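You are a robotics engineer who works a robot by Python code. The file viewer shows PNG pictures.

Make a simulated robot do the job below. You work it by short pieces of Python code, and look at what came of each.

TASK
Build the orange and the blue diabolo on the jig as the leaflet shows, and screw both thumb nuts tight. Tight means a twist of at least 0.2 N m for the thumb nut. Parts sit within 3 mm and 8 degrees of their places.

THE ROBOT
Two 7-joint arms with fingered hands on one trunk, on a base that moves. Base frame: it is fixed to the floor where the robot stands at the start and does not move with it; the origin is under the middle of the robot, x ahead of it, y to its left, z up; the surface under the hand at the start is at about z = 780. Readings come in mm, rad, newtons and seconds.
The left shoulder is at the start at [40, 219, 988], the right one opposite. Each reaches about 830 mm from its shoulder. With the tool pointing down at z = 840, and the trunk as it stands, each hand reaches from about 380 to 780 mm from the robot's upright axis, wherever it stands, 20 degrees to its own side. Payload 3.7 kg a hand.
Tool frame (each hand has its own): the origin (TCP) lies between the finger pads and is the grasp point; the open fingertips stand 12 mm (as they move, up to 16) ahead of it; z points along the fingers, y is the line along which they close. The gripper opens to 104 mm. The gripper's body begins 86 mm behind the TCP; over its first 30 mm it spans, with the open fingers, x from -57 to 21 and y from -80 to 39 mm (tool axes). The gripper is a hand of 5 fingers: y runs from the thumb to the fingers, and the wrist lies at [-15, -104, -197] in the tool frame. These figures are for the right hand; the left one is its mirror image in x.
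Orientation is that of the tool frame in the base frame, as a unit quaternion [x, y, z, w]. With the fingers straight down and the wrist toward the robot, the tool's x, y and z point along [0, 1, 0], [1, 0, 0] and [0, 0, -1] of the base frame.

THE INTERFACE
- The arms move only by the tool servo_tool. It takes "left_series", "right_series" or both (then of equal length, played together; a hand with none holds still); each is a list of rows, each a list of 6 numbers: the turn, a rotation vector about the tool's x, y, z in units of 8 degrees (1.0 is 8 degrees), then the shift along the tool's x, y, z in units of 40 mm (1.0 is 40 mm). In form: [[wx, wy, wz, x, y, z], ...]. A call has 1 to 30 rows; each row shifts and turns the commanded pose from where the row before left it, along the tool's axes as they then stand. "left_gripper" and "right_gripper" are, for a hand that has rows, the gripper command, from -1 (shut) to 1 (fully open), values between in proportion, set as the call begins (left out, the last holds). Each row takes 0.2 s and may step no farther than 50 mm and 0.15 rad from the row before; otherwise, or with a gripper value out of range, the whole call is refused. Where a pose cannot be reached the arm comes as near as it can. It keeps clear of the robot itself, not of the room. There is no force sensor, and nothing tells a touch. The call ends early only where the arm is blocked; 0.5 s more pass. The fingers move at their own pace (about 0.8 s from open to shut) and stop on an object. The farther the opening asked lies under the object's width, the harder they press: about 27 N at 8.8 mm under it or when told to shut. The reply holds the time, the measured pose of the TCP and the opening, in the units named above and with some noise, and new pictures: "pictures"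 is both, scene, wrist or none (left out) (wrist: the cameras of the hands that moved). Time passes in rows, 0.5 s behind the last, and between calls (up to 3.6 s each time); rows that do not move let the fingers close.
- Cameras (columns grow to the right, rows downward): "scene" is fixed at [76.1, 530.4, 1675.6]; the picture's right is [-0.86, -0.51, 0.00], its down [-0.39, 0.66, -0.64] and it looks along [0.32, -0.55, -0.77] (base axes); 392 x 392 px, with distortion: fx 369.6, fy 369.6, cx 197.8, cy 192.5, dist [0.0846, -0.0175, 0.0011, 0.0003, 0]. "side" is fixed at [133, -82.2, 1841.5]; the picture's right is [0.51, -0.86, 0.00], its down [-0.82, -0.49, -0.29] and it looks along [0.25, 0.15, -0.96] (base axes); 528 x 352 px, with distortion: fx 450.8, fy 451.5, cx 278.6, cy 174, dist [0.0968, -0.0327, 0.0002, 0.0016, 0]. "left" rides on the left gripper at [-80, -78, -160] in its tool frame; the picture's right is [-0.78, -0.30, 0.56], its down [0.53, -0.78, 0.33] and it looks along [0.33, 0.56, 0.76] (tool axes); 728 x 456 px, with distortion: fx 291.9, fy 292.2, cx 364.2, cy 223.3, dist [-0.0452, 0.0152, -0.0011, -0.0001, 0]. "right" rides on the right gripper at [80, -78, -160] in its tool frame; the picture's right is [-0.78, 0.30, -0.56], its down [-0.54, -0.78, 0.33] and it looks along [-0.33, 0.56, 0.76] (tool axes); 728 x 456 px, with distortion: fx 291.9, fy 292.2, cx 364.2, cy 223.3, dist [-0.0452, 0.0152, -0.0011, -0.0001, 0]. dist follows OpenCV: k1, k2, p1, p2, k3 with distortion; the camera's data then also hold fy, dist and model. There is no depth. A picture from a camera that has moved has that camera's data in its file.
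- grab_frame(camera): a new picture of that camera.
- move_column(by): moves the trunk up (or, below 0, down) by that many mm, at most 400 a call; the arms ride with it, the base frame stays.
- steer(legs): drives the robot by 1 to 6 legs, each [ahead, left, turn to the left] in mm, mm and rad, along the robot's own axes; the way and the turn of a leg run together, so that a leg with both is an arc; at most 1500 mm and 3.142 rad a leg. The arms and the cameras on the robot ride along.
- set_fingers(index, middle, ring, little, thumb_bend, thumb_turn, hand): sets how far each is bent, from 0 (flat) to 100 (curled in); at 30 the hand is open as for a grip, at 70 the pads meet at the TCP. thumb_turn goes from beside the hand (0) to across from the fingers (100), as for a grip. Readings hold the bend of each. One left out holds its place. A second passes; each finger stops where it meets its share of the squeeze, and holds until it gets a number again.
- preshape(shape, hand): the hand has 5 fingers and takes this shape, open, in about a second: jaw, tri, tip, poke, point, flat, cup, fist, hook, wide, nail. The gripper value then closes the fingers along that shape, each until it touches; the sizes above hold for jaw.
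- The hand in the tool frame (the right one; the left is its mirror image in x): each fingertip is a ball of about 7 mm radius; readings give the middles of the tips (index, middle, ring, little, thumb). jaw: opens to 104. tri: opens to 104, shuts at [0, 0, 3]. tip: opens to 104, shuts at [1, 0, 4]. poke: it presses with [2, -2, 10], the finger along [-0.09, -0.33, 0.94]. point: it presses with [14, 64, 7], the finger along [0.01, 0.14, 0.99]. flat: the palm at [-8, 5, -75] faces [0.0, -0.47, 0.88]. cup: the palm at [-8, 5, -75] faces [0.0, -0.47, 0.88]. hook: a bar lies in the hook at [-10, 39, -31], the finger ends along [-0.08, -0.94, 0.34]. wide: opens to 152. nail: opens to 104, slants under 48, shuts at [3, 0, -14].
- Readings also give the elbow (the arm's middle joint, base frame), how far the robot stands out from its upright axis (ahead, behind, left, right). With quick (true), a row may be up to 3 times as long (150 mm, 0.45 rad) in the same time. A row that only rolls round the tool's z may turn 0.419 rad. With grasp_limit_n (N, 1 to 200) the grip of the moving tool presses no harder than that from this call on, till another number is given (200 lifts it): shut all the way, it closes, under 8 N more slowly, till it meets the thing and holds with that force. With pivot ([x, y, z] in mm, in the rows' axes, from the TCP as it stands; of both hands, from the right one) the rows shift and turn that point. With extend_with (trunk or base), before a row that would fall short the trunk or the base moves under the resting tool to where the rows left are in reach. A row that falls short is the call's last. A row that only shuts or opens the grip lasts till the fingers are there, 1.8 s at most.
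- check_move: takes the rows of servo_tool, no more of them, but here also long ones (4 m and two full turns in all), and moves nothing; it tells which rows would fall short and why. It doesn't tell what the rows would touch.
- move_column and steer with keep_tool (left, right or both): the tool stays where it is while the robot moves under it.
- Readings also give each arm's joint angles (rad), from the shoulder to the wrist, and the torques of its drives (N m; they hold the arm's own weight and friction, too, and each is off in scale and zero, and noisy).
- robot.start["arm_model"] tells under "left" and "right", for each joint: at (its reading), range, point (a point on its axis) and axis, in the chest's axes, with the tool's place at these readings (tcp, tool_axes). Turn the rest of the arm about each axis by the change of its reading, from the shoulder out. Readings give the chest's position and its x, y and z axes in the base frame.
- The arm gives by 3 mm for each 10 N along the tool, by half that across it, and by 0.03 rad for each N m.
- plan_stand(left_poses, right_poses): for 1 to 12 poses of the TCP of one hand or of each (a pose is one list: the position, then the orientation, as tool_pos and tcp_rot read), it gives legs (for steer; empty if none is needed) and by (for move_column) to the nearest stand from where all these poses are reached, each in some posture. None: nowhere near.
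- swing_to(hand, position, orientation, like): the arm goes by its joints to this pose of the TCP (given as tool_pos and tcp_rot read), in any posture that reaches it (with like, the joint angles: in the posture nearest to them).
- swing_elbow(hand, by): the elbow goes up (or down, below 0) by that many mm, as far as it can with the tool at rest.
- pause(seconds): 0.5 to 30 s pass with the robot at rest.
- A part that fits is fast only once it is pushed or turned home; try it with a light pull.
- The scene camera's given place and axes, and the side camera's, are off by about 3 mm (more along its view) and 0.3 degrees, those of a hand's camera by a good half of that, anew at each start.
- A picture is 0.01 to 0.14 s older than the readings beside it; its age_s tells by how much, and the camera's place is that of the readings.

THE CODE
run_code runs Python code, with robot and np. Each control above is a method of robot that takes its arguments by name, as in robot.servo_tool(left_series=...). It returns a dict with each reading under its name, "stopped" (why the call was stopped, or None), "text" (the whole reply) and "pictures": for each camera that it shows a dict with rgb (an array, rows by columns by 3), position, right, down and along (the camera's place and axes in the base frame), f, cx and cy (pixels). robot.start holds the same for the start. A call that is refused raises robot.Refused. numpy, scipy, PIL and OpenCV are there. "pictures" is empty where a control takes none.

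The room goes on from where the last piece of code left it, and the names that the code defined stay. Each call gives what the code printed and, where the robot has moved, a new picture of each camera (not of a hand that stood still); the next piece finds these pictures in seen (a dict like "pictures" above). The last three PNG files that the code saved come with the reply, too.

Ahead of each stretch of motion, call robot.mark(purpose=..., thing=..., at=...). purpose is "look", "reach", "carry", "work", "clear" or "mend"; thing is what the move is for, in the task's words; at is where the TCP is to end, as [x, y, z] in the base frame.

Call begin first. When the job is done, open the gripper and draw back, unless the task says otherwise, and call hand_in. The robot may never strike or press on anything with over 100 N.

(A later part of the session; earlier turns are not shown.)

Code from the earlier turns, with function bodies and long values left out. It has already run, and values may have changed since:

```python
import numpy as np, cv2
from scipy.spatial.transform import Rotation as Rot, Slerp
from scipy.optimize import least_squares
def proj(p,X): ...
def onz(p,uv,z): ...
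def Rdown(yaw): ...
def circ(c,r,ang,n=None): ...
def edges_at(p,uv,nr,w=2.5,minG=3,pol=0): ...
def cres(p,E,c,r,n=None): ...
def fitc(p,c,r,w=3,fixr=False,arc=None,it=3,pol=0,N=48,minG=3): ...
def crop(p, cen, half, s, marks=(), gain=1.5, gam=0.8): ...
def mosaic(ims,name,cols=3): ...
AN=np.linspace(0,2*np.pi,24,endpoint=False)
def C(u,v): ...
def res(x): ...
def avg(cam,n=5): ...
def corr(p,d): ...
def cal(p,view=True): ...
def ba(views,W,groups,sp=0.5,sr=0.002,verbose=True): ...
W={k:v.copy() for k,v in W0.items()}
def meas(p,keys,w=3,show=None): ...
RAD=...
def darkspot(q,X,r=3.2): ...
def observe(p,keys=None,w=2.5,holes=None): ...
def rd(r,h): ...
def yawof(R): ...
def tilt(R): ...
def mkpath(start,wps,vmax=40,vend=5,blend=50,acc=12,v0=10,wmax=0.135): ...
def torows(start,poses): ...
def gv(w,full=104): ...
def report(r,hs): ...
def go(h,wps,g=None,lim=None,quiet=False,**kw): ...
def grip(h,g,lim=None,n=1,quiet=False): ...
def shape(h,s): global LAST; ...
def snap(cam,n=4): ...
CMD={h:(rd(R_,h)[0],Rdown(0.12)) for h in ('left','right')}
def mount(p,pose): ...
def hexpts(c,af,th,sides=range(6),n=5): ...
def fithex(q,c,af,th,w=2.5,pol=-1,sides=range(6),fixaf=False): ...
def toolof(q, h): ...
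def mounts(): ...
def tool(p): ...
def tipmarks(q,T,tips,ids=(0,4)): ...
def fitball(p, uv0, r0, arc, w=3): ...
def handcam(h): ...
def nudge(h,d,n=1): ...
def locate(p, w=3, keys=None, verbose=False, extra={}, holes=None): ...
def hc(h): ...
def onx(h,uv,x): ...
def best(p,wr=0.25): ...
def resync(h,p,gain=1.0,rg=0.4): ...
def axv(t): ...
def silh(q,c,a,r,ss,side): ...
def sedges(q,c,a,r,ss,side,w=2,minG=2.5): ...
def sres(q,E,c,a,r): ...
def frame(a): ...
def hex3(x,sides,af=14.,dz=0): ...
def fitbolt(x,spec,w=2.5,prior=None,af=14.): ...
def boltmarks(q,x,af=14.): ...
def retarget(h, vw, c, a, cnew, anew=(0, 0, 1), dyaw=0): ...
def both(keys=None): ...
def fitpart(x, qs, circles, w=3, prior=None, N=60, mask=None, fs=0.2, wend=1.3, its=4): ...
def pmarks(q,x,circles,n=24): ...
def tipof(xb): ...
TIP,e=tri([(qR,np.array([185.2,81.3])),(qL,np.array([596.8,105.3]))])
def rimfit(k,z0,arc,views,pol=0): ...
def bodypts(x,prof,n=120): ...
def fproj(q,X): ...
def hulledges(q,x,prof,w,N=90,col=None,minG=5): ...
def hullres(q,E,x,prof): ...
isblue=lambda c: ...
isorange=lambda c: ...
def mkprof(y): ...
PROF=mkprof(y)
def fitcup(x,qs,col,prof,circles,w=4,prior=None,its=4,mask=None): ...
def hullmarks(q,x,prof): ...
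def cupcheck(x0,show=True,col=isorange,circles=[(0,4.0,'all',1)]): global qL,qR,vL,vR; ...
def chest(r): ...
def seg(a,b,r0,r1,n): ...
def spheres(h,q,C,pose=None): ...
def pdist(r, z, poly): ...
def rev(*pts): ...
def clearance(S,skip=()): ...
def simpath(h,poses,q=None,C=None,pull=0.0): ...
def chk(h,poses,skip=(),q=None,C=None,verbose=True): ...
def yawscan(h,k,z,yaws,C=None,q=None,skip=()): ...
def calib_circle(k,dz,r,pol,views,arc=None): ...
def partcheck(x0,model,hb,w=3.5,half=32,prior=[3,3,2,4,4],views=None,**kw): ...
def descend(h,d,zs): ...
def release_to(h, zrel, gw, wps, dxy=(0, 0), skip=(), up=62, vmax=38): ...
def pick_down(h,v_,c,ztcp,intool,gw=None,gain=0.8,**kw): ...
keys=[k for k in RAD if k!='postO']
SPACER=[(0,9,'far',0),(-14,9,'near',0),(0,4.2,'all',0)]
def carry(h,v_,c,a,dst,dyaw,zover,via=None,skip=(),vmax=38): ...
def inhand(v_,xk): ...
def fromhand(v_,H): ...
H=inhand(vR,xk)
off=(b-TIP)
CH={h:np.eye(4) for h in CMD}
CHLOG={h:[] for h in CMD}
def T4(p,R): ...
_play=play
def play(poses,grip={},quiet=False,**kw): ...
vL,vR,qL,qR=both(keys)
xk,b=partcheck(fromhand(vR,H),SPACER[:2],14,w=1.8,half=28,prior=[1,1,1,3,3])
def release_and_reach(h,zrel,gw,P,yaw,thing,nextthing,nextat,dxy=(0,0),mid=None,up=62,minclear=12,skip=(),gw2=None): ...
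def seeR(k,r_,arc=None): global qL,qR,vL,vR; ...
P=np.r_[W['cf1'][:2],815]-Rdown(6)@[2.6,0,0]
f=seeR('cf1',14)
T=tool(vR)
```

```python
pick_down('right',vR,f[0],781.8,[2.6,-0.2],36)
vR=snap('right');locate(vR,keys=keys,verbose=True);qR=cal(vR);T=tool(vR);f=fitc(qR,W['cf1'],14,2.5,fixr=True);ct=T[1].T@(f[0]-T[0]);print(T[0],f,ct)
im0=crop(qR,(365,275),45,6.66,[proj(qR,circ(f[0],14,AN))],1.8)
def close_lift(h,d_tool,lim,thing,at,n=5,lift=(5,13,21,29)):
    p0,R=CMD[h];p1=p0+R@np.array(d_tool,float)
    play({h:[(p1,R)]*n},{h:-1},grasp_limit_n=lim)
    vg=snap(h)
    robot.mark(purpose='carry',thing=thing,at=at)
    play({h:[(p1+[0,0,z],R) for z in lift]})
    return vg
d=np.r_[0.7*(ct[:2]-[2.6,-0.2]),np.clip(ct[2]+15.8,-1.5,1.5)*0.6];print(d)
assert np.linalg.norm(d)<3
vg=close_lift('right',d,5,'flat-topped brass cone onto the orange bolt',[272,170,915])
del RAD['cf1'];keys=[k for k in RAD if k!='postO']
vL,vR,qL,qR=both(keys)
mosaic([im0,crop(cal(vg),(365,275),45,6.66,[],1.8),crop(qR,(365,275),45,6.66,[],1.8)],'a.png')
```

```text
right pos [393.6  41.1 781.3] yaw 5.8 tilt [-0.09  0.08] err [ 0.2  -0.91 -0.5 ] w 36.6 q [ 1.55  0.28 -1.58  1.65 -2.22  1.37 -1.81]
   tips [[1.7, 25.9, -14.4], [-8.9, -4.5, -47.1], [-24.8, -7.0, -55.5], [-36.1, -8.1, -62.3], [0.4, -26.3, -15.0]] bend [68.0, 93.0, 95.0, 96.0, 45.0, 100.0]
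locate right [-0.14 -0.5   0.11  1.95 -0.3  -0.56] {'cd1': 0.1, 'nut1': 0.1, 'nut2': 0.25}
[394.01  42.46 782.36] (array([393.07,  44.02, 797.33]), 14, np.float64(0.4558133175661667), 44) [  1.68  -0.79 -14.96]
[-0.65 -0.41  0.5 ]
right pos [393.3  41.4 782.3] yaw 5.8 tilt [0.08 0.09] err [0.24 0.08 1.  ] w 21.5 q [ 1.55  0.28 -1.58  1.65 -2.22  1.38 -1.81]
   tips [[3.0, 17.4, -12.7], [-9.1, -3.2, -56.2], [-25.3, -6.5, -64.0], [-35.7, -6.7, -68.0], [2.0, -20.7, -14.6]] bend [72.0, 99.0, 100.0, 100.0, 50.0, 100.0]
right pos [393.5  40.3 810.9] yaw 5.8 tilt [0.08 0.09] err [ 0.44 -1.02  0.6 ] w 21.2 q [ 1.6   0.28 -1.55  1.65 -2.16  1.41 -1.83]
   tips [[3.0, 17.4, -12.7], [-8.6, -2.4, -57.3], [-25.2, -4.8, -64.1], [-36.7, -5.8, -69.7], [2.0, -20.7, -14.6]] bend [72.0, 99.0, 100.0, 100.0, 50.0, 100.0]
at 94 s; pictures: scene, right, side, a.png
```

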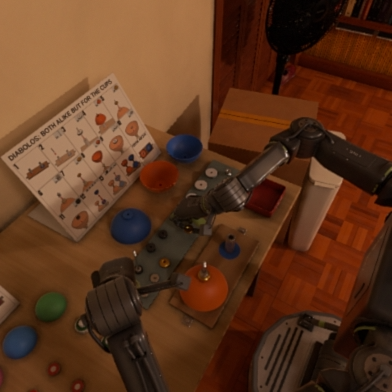

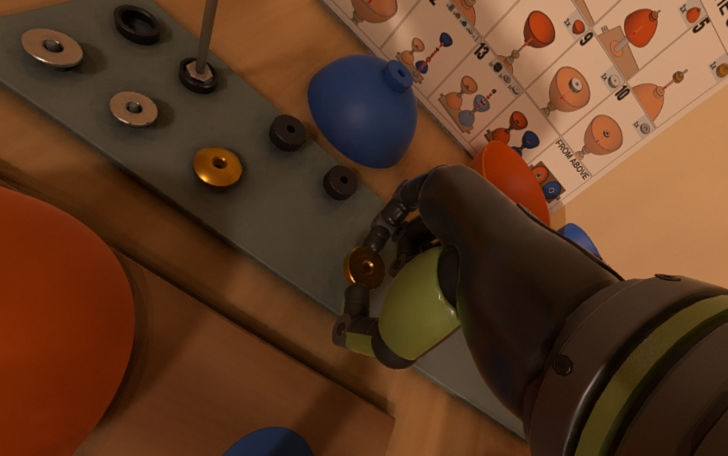

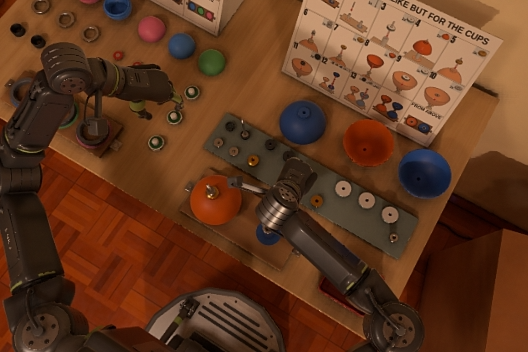

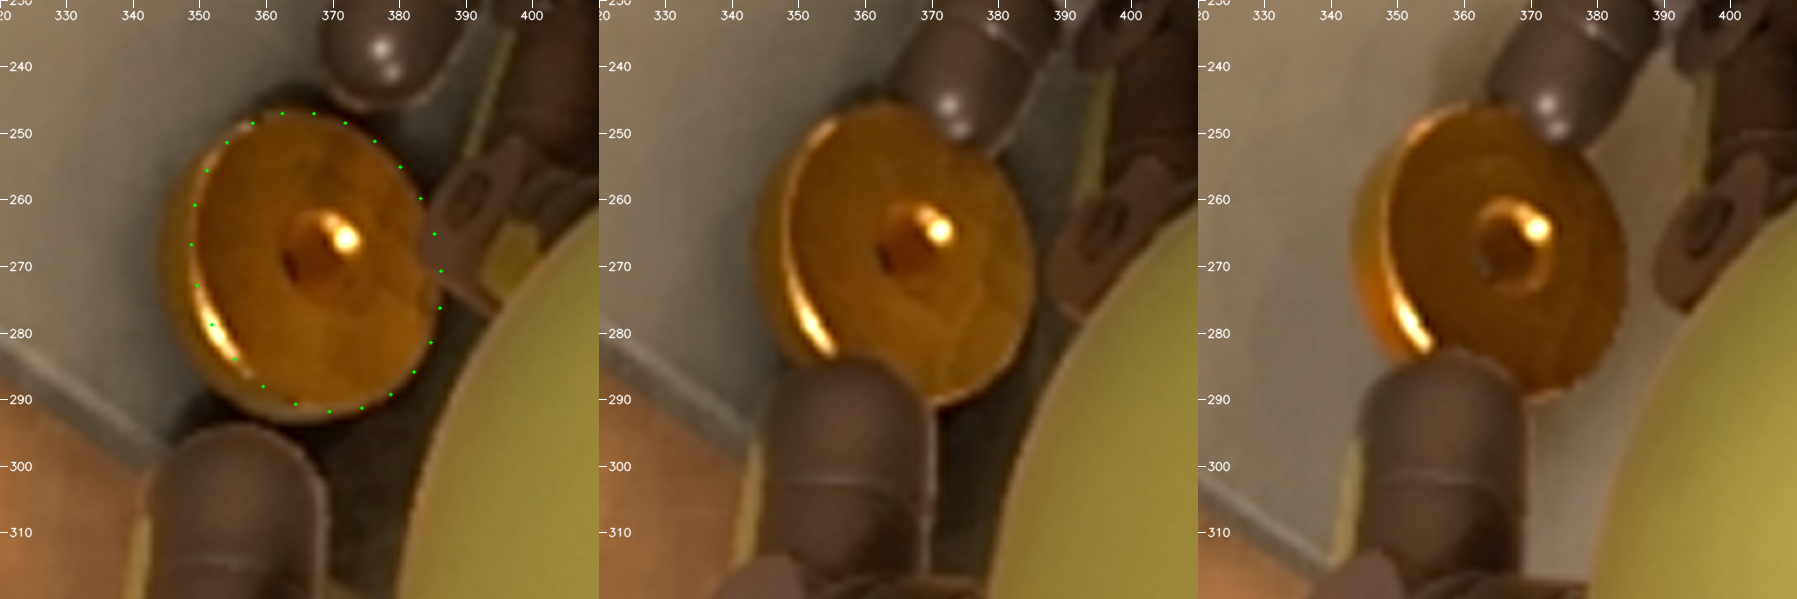

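```python
def anchor(h,last=14,verbose=False):
    L=CHLOG[h][-last:];A0_=T4(*CMD[h])@np.linalg.inv(CH[h]);C=T4(*CMD[h])
    def pred(x,ch):
        D=T4(x[:3],Rot.from_rotvec(x[3:]).as_matrix());return C@D@np.linalg.inv(CH[h])@ch
    def f(x):
        o=[]
        for l in L:
            M=pred(x,l['ch']);o+=[(l['pose'][0]-M[:3,3])/1.0,Rot.from_matrix(l['pose'][1]@M[:3,:3].T).as_rotvec()/0.004]
        return np.concatenate(o)
    o=least_squares(f,np.zeros(6),loss='soft_l1',x_scale=[1]*3+[.004]*3)
    if verbose:
        for l,r in zip(L,o.fun.reshape(-1,6)): print('  t %.1f n %d d %.0f'%(l['t'],l['n'],l['d']),r[:3],np.degrees(r[3:]*.004))
    M=pred(o.x,CH[h]);return M[:3,3],M[:3,:3]
print(CMD['right'][0]);A=anchor('right',verbose=True);print(A[0],yawof(A[1]),tilt(A[1]))
CONEF=[(0,13.9,'far',0),(-5.2,14,'near',0),(0,4.3,'all',0)]
T=tool(vR);c=T[0]+T[1]@[2.2,0,-14.3]
xk,info=fitpart(np.r_[c,0,0],[qR],CONEF,w=2,prior=(np.r_[c,0,0],[2,2,.4,3,3]));print(xk,info,inhand(vR,xk))
H=inhand(vR,xk);H=(H[0],np.array([0,0,-1.]))
def carry2(h,H,hb,dst,yaw,zover,via=None,skip=(),vmax=38,settle=3,useanchor=True):
    # H: origin and axis of the part in the tool frame; hb: depth of its lower hole mouth under the origin
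    if useanchor: CMD[h]=anchor(h)
    R1=Rdown(yaw);R1=Rot.align_vectors([[0,0,1.]],[R1@H[1]])[0].as_matrix()@R1
    p1=np.array(dst)-R1@(H[0]-hb*H[1]);p0,R0_=CMD[h];d=p1[:2]-p0[:2];d/=np.linalg.norm(d)
    wps=(via if via is not None else [(np.r_[p0[:2]+d*25,zover],R0_,80)])+[(np.r_[p1[:2],zover],R1,max(8,(zover-p1[2])*0.6)),(p1+[0,0,settle],R1)]
    ps=mkpath(CMD[h],wps,vmax=vmax,vend=3)+[(p1+[0,0,settle-i-1],R1) for i in range(settle)]
    w_,sim=chk(h,ps,skip);return ps,w_
ps,w_=carry2('right',H,9.7,TIP+[0,0,4.5],32,978)
assert min(v[0] for v in w_.values())>12
play({'right':ps})
vL,vR,qL,qR=both(keys)
xk,b=partcheck(fromhand(vR,H),CONEF,9.7,w=2.5,half=32,prior=[1.5,1.5,1.5,3,3])
```

```text
[393.06  41.32 810.3 ]
  t 84.4 n 7 d 20 [ 0.68 -0.03 -0.57] [ 0.2  -0.06  0.11]
  t 85.1 n 2 d 16 [1.17 1.73 0.12] [0.16 0.1  0.11]
  t 89.3 n 15 d 199 [-1.35 -0.09 -1.03] [-0.07 -0.07  0.01]
  t 90.5 n 4 d 33 [-0.27 -0.62 -0.31] [-0.04  0.09  0.01]
  t 92.4 n 5 d 1 [-0.23  0.36  1.19] [-0.03 -0.07  0.01]
  t 93.6 n 4 d 29 [-0.03 -0.68  0.79] [-0.03 -0.07  0.01]
[393.53  40.98 810.11] 5.82697143841187 [0.   0.11]
[393.4   44.01 826.02   0.87   0.54] [(0, 0, 13.9, 24, -0.01, 0.18), (0, -5.2, 14, 17, 0.02, 0.07), (0, 0, 4.3, 15, -0.66, 0.66)] (array([  2.7 ,  -0.13, -14.29]), array([ 0.01,  0.01, -1.  ]))
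right rows 15 ikerr 0.0 margin 0.41 {'O': (31, 14, 43), 'B': (43, 0, 40), 'arm': (91,), 'orUp': (100, 0, 41)}
right pos [273.6 169.1 944.6] yaw 31.8 tilt [-0.21 -0.14] err [-0.38  0.45 -0.9 ] w 21.2 q [ 1.83  0.02 -1.32  1.64 -1.87  1.5  -2.05]
   tips [[3.0, 17.4, -12.7], [-8.6, -2.4, -57.3], [-25.2, -4.8, -64.1], [-36.7, -5.8, -69.7], [2.0, -20.7, -14.6]] bend [72.0, 99.0, 100.0, 100.0, 50.0, 100.0]
[273.09 171.13 961.41   1.5    1.44] [(0, 0, 13.9, 22, -0.02, 0.1), (0, -5.2, 14, 16, 0.01, 0.11), (0, 0, 4.3, 9, -0.58, 0.79), (1, 0, 13.9, 21, 0.19, 0.2), (1, -5.2, 14, 20, -0.0, 0.15), (1, 0, 4.3, 13, -0.12, 0.63)] 
bottom [272.84 170.89 951.72] tip [272.45 170.87 945.59] off [0.39 0.02 6.13]
at 97 s; pictures: scene, right, side, a.png
```

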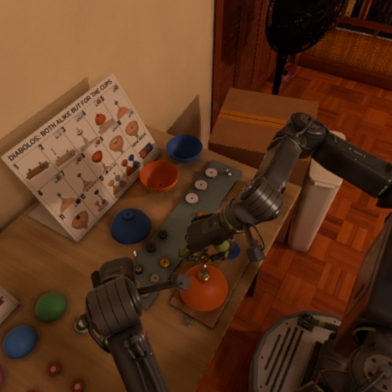

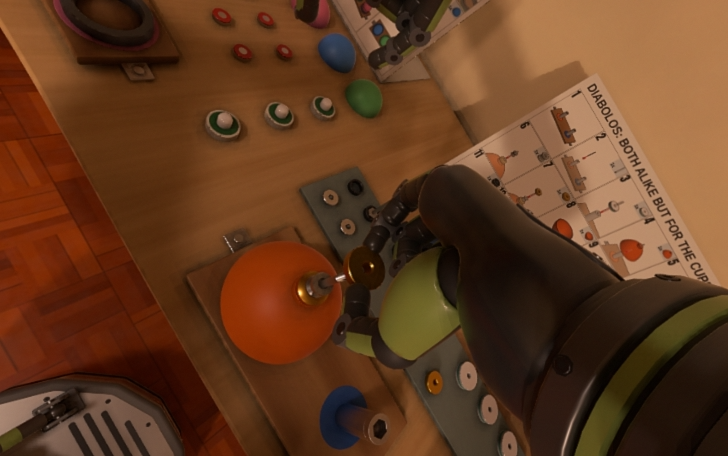

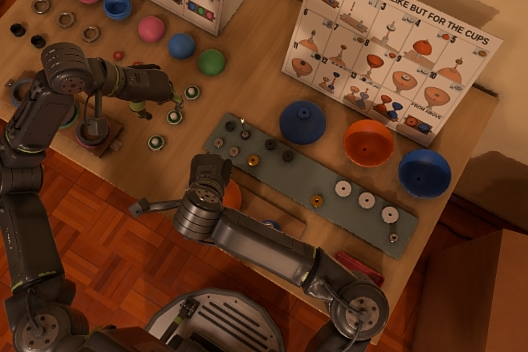

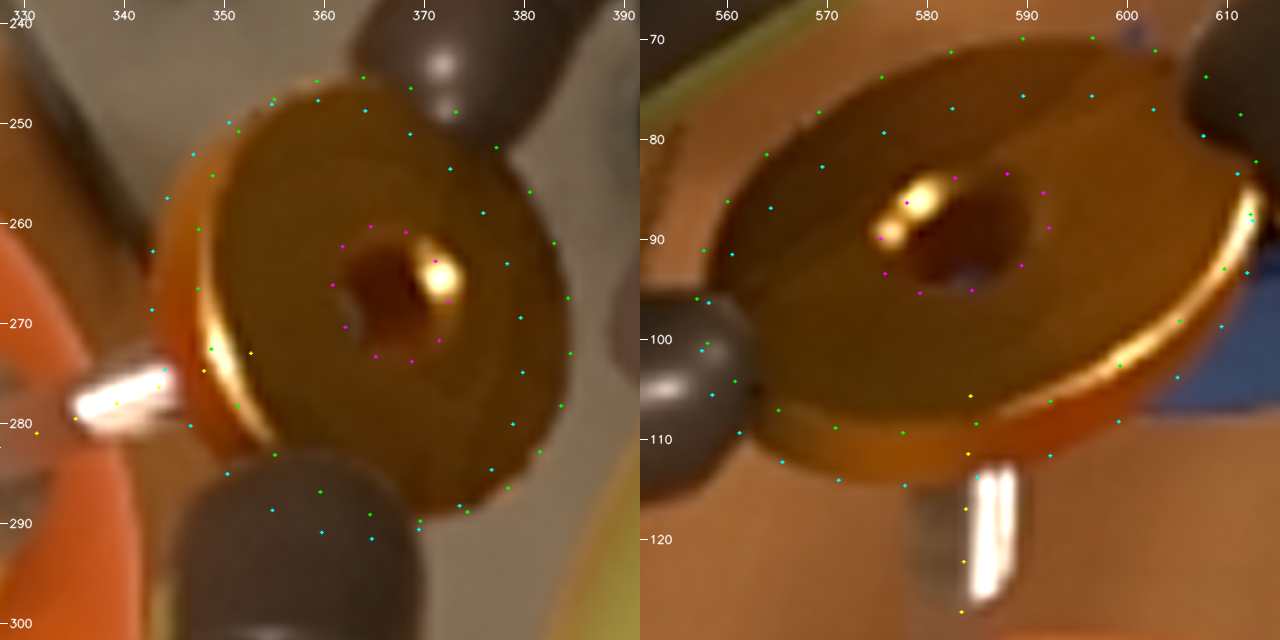

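```python
descend('right',[-0.2,0],(2,4.5,7,10,13.5,17.5,22))
vL,vR,qL,qR=both(keys)
xk,b=partcheck(fromhand(vR,H),CONEF[:2],9.7,w=2.5,half=32,prior=[1.5,1.5,1.5,3,3])
```

```text
right pos [272.8 167.9 923.7] yaw 31.8 tilt [-0.21 -0.14] err [-0.98 -0.75  0.2 ] w 21.2 q [ 1.79  0.02 -1.36  1.68 -1.9   1.47 -2.02]
   tips [[3.0, 17.4, -12.7], [-8.6, -2.4, -57.3], [-25.2, -4.8, -64.1], [-36.7, -5.8, -69.7], [2.0, -20.7, -14.6]] bend [72.0, 99.0, 100.0, 100.0, 50.0, 100.0]
[272.37 170.88 937.81   1.1    1.63] [(0, 0, 13.9, 22, 0.0, 0.1), (0, -5.2, 14, 17, -0.0, 0.09), (1, 0, 13.9, 23, 0.01, 0.1), (1, -5.2, 14, 21, -0.0, 0.1)] 
bottom [272.19 170.6  928.12] tip [272.45 170.87 945.59] off [ -0.26  -0.27 -17.47]
at 99 s; pictures: scene, right, side, a.png
```

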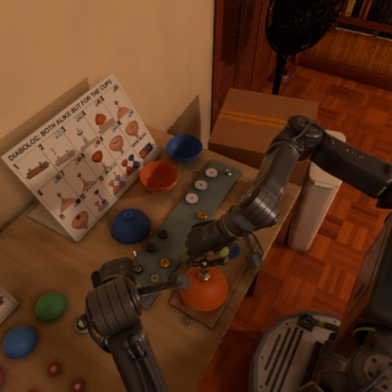

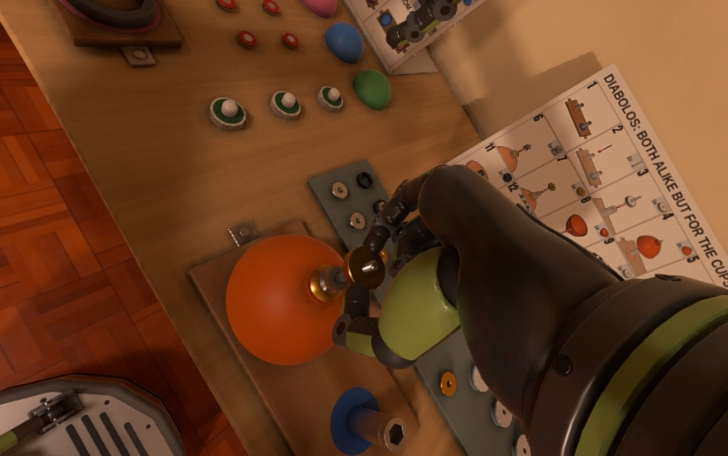

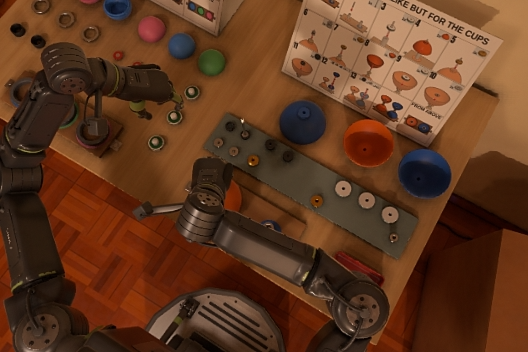

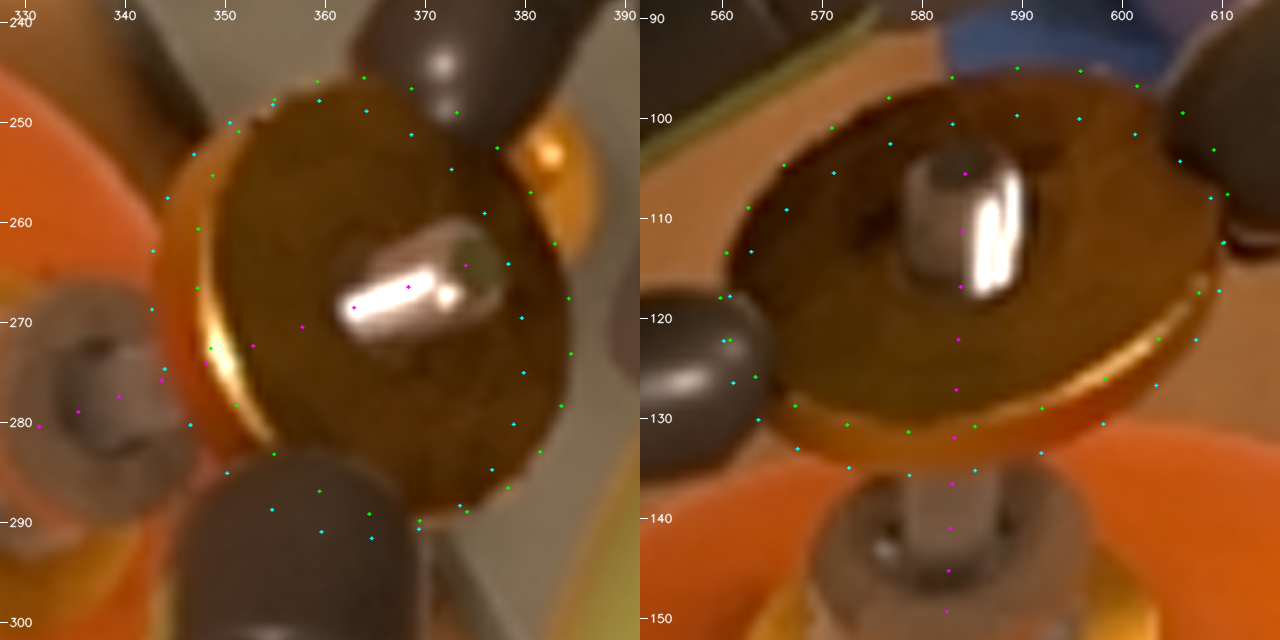

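```python
P=np.r_[W['orUp'][:2],885]-Rdown(12)@[-4,0,0]
release_and_reach('right',905,40,P,12,'flat-topped brass cone on the bolt','orange cup, open side up',[568,-67,836],dxy=(0.2,0.2),up=68)
shape('right','wide')
vL,vR,qL,qR=both(keys);T=tool(vR)
UPROF=np.c_[-PROF[:,0],PROF[:,1]]
xu0=np.r_[W['orUp'][:2],779.8,0,0]
xu,info=fitcup(xu0,[qR],isorange,UPROF,[(14.6,3.6,'all',1)],w=3,prior=(xu0,[3,3,.2,.2,.2]));print(list(vR['obs']),xu,info,T[0],T[1].T@(xu[:3]+[0,0,61.4]-T[0]))
mosaic([crop(qL,proj(qL,np.r_[TIP[:2],915])[0],45,8,[proj(qL,TIP),proj(qL,circ(W['bossO']+[0,0,9.7*2+14],14,AN))],1.4),crop(qR,(355,290),140,3,tipmarks(qR,T,vR['tips'],range(5))+hullmarks(qR,xu,UPROF),1.6)],'a.png')
```

```text
right rows 15 ikerr 0.0 margin 0.19 {'O': (61, 0, 43), 'orUp': (69, 14, 43), 'arm': (92,), 'blUp': (94, 14, 41)}
right pos [567.4 -65.9 885.4] yaw 11.9 tilt [ 0.11 -0.23] err [-0.2   0.77  0.4 ] w 41.2 q [ 1.68  0.19 -1.4   0.76 -1.88  1.17 -2.76]
   tips [[1.0, 26.9, -13.8], [-9.0, -3.8, -46.1], [-24.4, -7.9, -54.8], [-36.3, -8.4, -62.1], [1.1, -27.2, -14.8]] bend [64.0, 93.0, 95.0, 96.0, 43.0, 100.0]
right pos [567.3 -65.4 885.4] yaw 12.0 tilt [ 0.11 -0.23] err [-0.3   1.27  0.4 ] w 148.9 q [ 1.68  0.19 -1.4   0.76 -1.88  1.17 -2.76]
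   tips [[6.1, 80.3, -11.8], [-10.7, 78.5, -11.3], [-28.3, 74.4, -11.6], [-47.0, 69.4, -28.0], [0.0, -83.0, -14.5]] bend [15.0, 19.0, 20.0, 14.0, 0.0, 100.0]
[] [568.89 -70.27 780.56  -0.13  -0.27] [(62, -0.0, 0.1), (0, 3.6, (24, -0.44, 0.44))] [567.85 -64.94 886.28] [-5.24 -0.12 44.35]
at 106 s; pictures: scene, right, side, a.png
```

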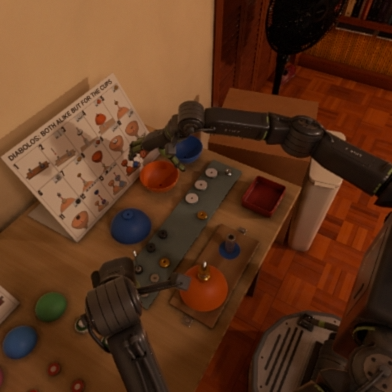

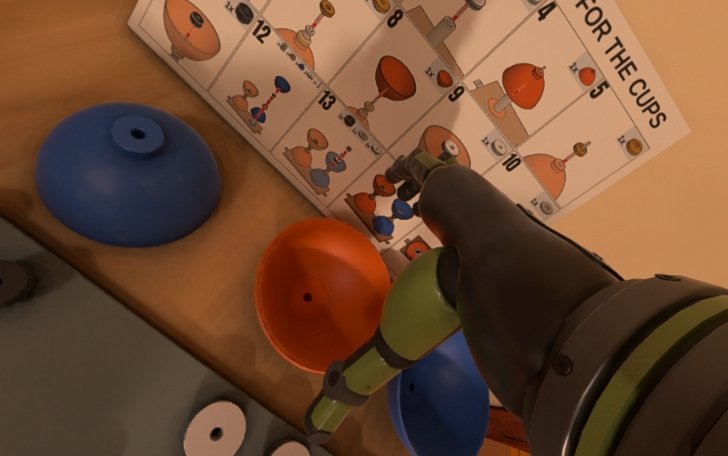

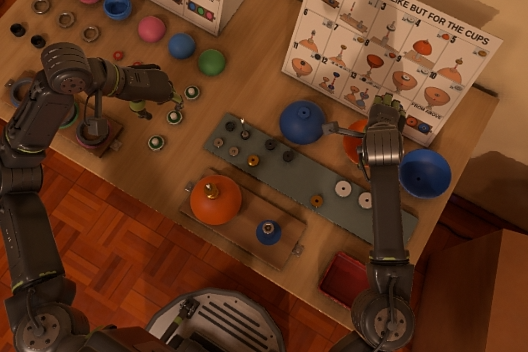

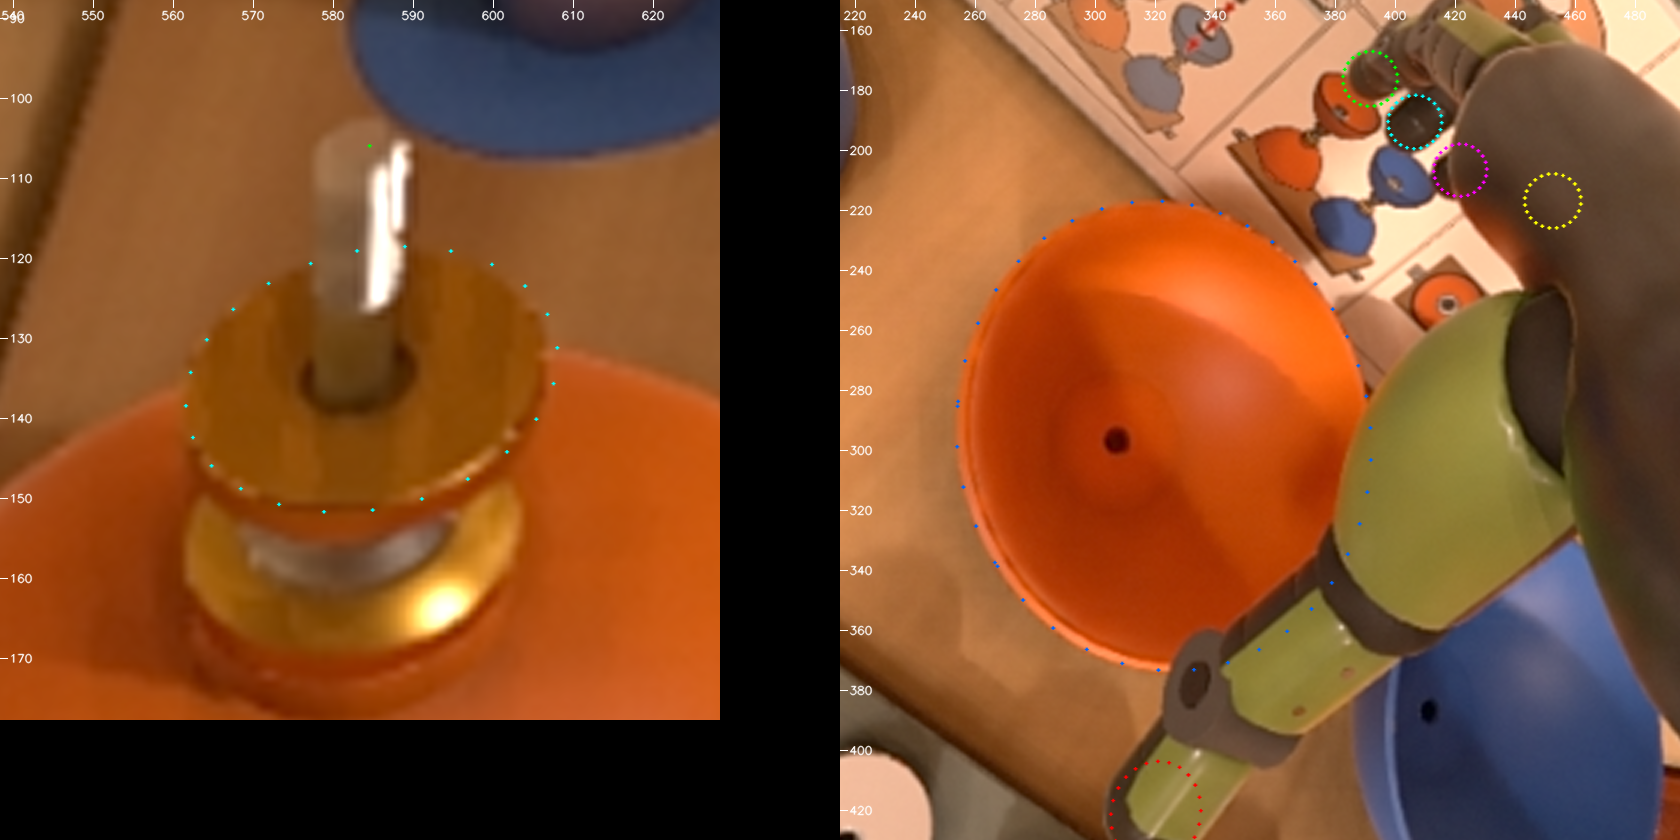

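```python
CMD['right']=anchor('right',verbose=True)
T=tool(vR);R=Rdown(12);P=np.r_[xu[:2],832]-R@[-4,0,0]-0.5*np.r_[(T[0]-CMD['right'][0])[:2],0]
ps=mkpath(CMD['right'],[(P+[0,0,2],R)],vmax=16,vend=2.5)+[(P+[0,0,1],R),(P,R)]
play({'right':ps},{'right':gv(135,152)})
vR=snap('right');locate(vR,keys=keys,verbose=True);qR=cal(vR);T=tool(vR)
xu2,info=fitcup(xu,[qR],isorange,UPROF,[(14.6,3.9,'all',1)],w=3,prior=(xu,[3,3,.2,.2,.2]));print(xu2,info,T[0],T[1].T@(xu2[:3]+[0,0,61.4]-T[0]))
mosaic([crop(qR,(365,295),140,3,tipmarks(qR,T,vR['tips'],range(5))+hullmarks(qR,xu2,UPROF),1.6),crop(cal(snap('scene',6)),(160,170),42,10,[],2)],'a.png')
```

```text
t 84.4 n 7 d 20 [ 0.71 -0.21 -0.48] [ 0.28 -0.09  0.14]
  t 85.1 n 2 d 16 [1.21 1.57 0.21] [0.23 0.06 0.14]
  t 89.3 n 15 d 199 [-1.2  -0.07 -1.05] [ 0.01 -0.1   0.04]
  t 90.5 n 4 d 33 [-0.11 -0.55 -0.33] [0.04 0.06 0.04]
  t 92.4 n 5 d 1 [-0.07  0.43  1.18] [ 0.05 -0.1   0.04]
  t 93.6 n 4 d 29 [ 0.12 -0.65  0.78] [ 0.05 -0.1   0.04]
  t 97.1 n 15 d 221 [-0.37  0.24 -0.81] [-0.07  0.18 -0.13]
  t 98.7 n 7 d 22 [-0.96 -0.93  0.29] [-0.07  0.18 -0.13]
  t 99.8 n 3 d 18 [ 0.65 -0.11 -0.08] [-0.07  0.18 -0.13]
  t 104.6 n 19 d 377 [-0.03  0.79  0.33] [-0.16 -0.14 -0.04]
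right pos [568.6 -67.  833.7] yaw 11.9 tilt [ 0.11 -0.23] err [0.75 0.23 1.7 ] w 134.4 q [ 1.59  0.22 -1.43  0.82 -1.92  1.09 -2.71]
   tips [[6.4, 74.2, -7.4], [-10.6, 75.7, -5.4], [-27.4, 75.1, -9.9], [-44.1, 70.6, -30.6], [0.3, -74.8, -6.6]] bend [21.0, 21.0, 19.0, 9.0, 0.0, 100.0]
[570.5  -69.65 779.67  -0.04  -0.24] [(55, 0.0, 0.19), (0, 3.9, (24, -0.31, 0.31))] [570.44 -65.96 833.3 ] [-3.65 -0.69 -7.76]
at 107 s; pictures: scene, right, side, a.png
```

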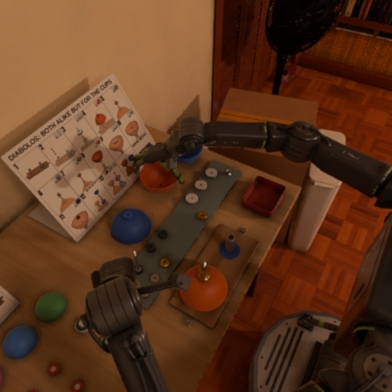

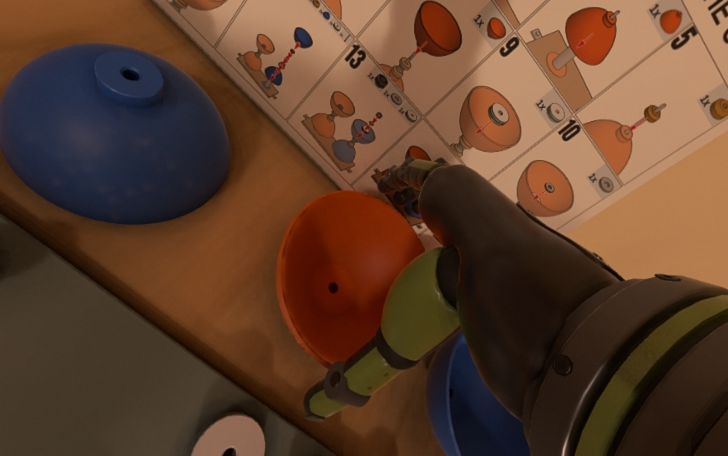

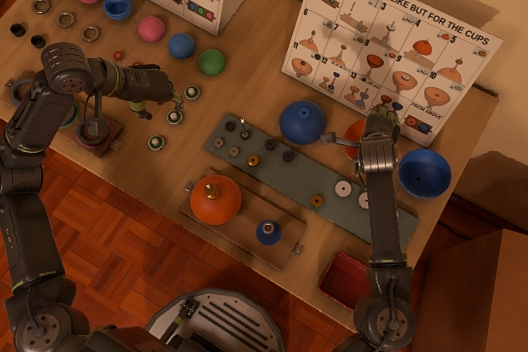

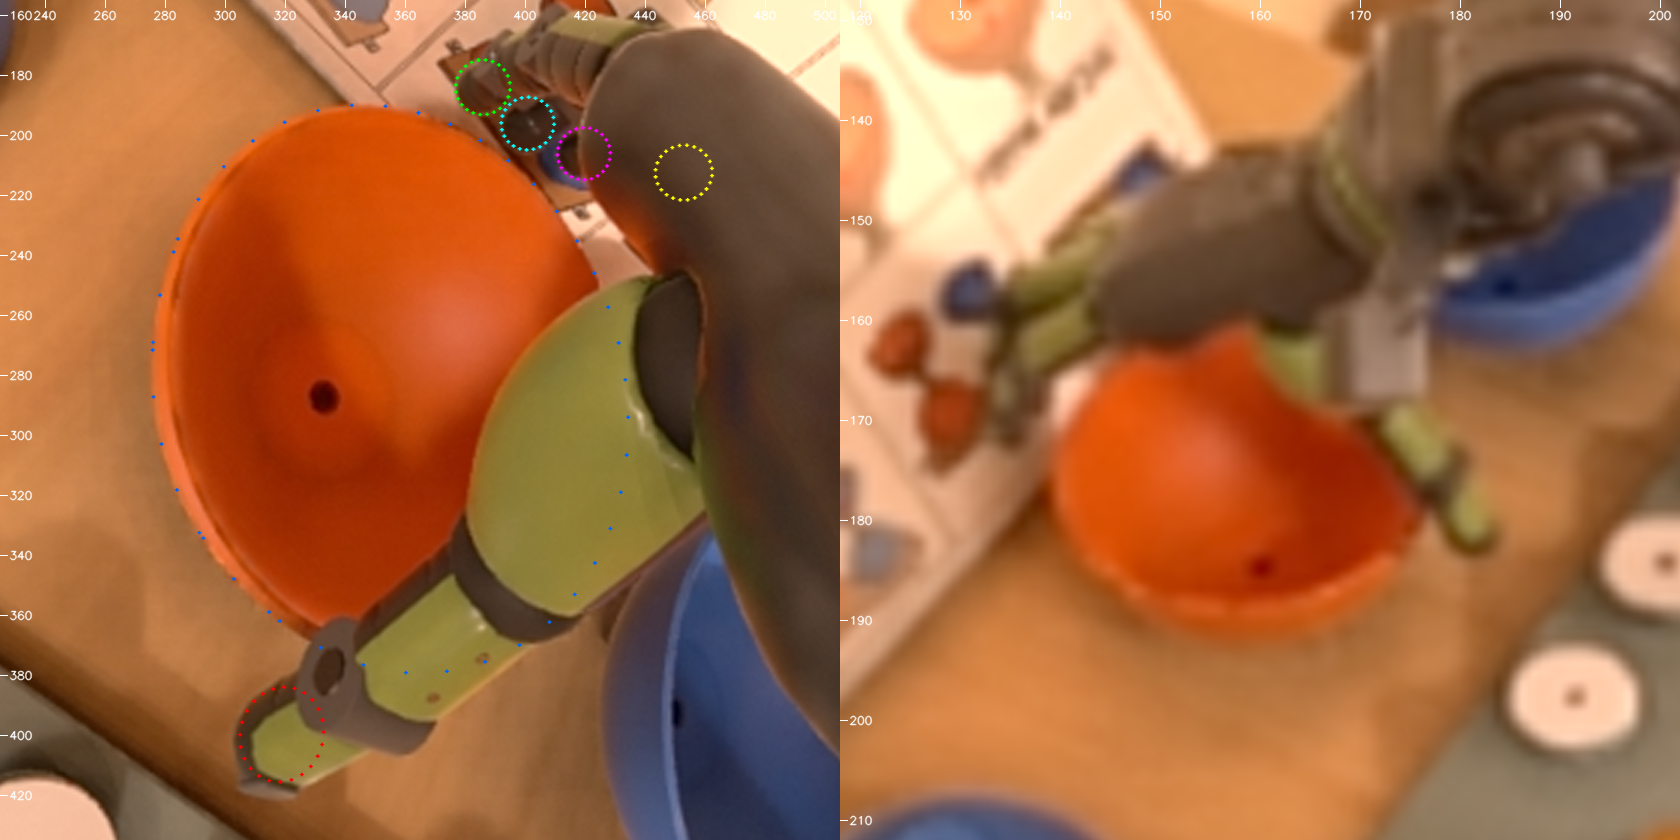

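```python
p0,R=CMD['right'];p1=p0+R@[0.2,-0.5,1.0]
play({'right':[(p1,R)]*5},{'right':gv(106,152)},grasp_limit_n=7)
vg=snap('right');locate(vg,keys=keys);qg=cal(vg);T=tool(vg)
xu3,info=fitcup(xu2,[qg],isorange,UPROF,[(14.6,3.9,'all',1)],w=4,prior=(xu2,[3,3,1,4,4]));print(xu3,info,T[1].T@(xu3[:3]+61.4*axv(xu3[3:5])-T[0]))
mosaic([crop(qg,(365,295),140,3,tipmarks(qg,T,vg['tips'],range(5))+hullmarks(qg,xu3,UPROF),1.6),crop(cal(snap('scene',6)),(160,170),42,10,[],2)],'a.png')
```

```text
right pos [568.7 -67.  835.3] yaw 12.0 tilt [ 0.25 -0.06] err [1.38 0.14 4.3 ] w 115.0 q [ 1.58  0.22 -1.4   0.82 -1.94  1.11 -2.71]
   tips [[6.1, 62.8, 0.9], [-11.2, 60.8, 2.1], [-26.9, 56.1, 0.1], [-42.6, 50.2, -15.7], [0.3, -67.7, -4.0]] bend [26.0, 29.0, 33.0, 37.0, 0.0, 97.0]
[572.12 -76.57 779.26  -4.58   5.56] [(33, -0.0, 0.19), (0, 3.9, (4, 0.07, 0.22))] [-4.46 -2.03 -5.79]
at 109 s; pictures: scene, right, side, a.png
```

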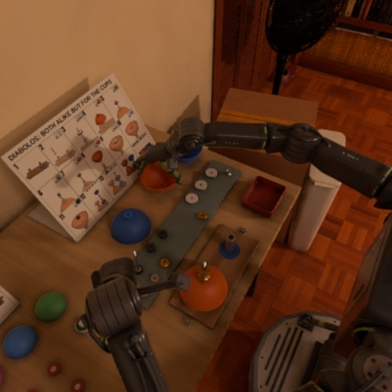

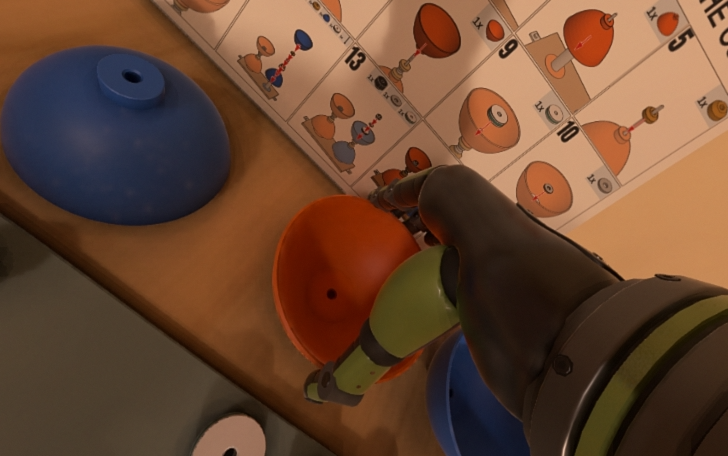

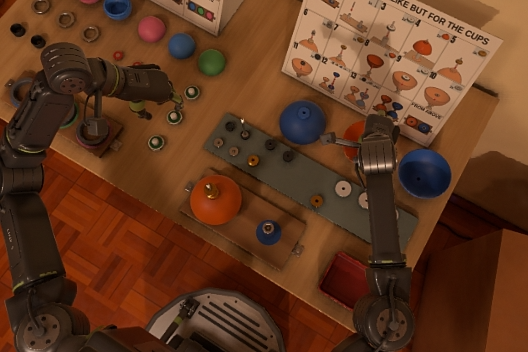

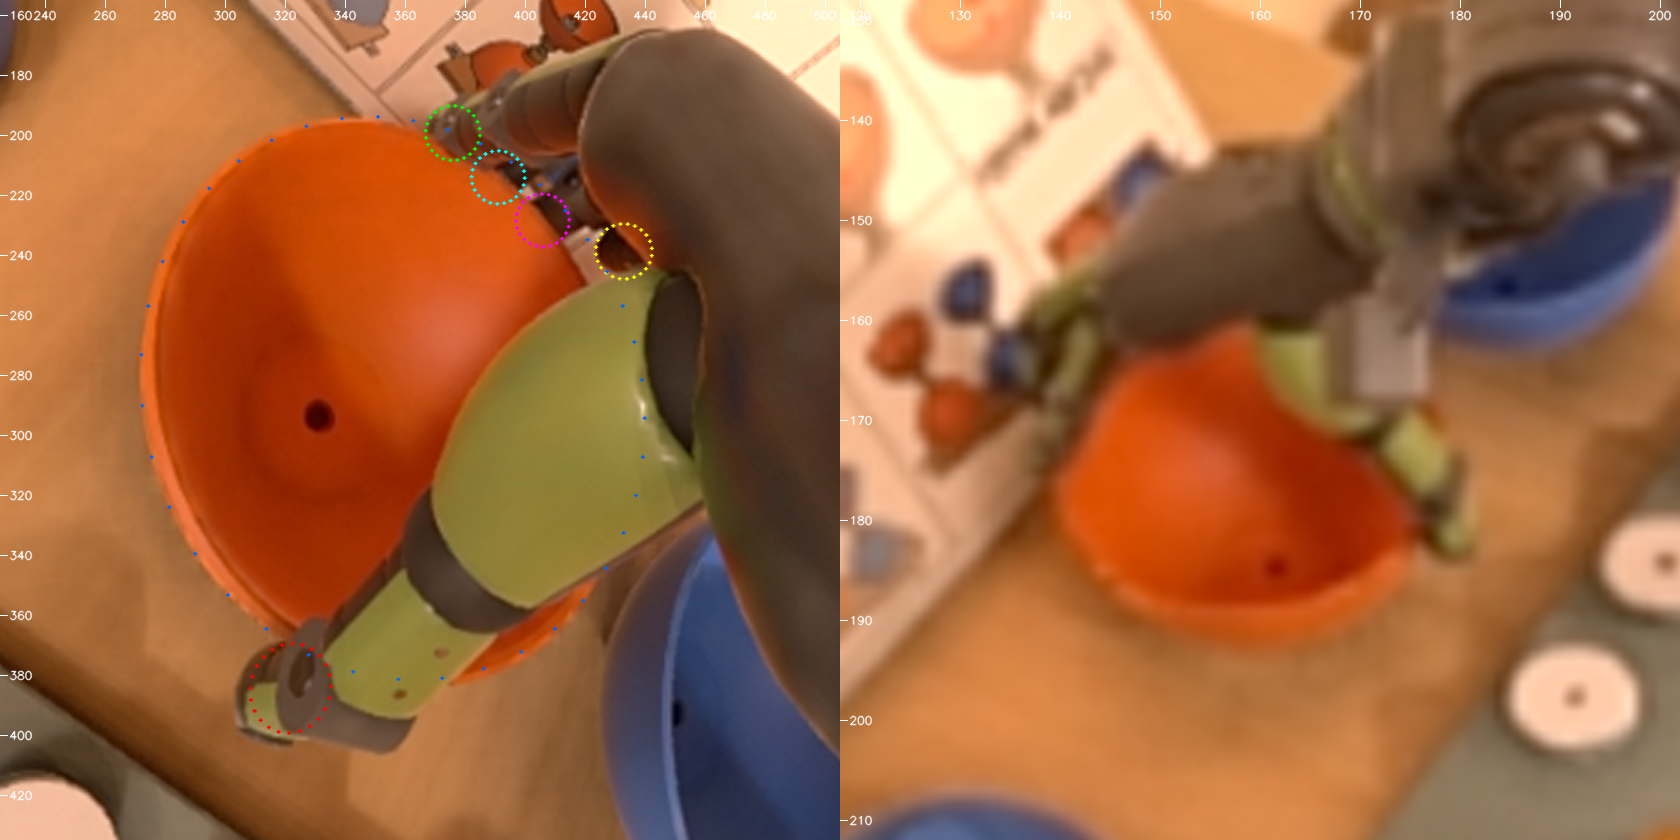

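```python
def upfit(v_,qs,x0,col,uvhole=None,prior=[3,3,3,4,4],w=5):
    x0=np.array(x0,float)
    xu,info=fitcup(x0,qs,col,UPROF,[],w=w,prior=(x0,prior))
    hole=xu[:3]+14.6*axv(xu[3:5]);uv=darkspot(qs[0],hole,5)
    if uv is not None:
        d=onz(qs[0],uv,hole[2])-hole;a=axv(xu[3:5]);rim=xu[:3]+61.4*a;a2=rim-(hole+d);a2/=np.linalg.norm(a2)
        xu=np.r_[rim-61.4*a2,np.degrees(np.arctan(a2[:2]/a2[2]))]
    xu,info=fitcup(xu,qs,col,UPROF,[(14.6,3.9,'all',1,[0])],w=2.5,prior=(xu,prior))
    T=tool(v_);print('cup',xu,info,'rim in tool',T[1].T@(xu[:3]+61.4*axv(xu[3:5])-T[0]),'axis',T[1].T@axv(xu[3:5]));return xu
xu3=upfit(vg,[qg],xu2+[-4,-1,0,0,0],isorange)
robot.mark(purpose='carry',thing='open orange cup onto the orange bolt',at=[272,170,968])
p0,R=CMD['right']
play({'right':[(p0+[0,0,z],R) for z in (3,7,12,17,21)]})
vR=snap('right');locate(vR,keys=keys);qR=cal(vR);T=tool(vR)
xu4=upfit(vR,[qR],fromhand(vR,inhand(vg,xu3)),isorange)
mosaic([crop(qg,(365,295),140,3,hullmarks(qg,xu3,UPROF),1.6),crop(qR,(365,295),140,3,tipmarks(qR,T,vR['tips'],range(5))+hullmarks(qR,xu4,UPROF),1.6)],'a.png')
```

```text
cup [562.75 -71.66 781.04   2.47   2.07] [(59, 0.01, 0.13), (0, 3.9, (24, -0.35, 0.35))] rim in tool [-2.91 -3.57 -7.98] axis [ 0.02  0.05 -1.  ]
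right pos [567.6 -67.2 851.5] yaw 11.9 tilt [ 0.09 -0.07] err [ 0.28 -0.06 -0.5 ] w 105.6 q [ 1.62  0.21 -1.39  0.81 -1.93  1.14 -2.73]
   tips [[5.1, 47.5, 5.1], [-9.9, 57.4, 4.0], [-28.4, 59.4, -0.3], [-43.4, 49.8, -15.2], [1.5, -62.4, 0.0]] bend [38.0, 31.0, 29.0, 37.0, 38.0, 96.0]
cup [560.69 -71.75 797.63   3.54   1.12] [(7, 0.02, 0.24), (0, 3.9, (4, -0.02, 0.04))] rim in tool [-2.57 -4.34 -5.31] axis [ 0.    0.07 -1.  ]
at 110 s; pictures: scene, right, side, a.png
```

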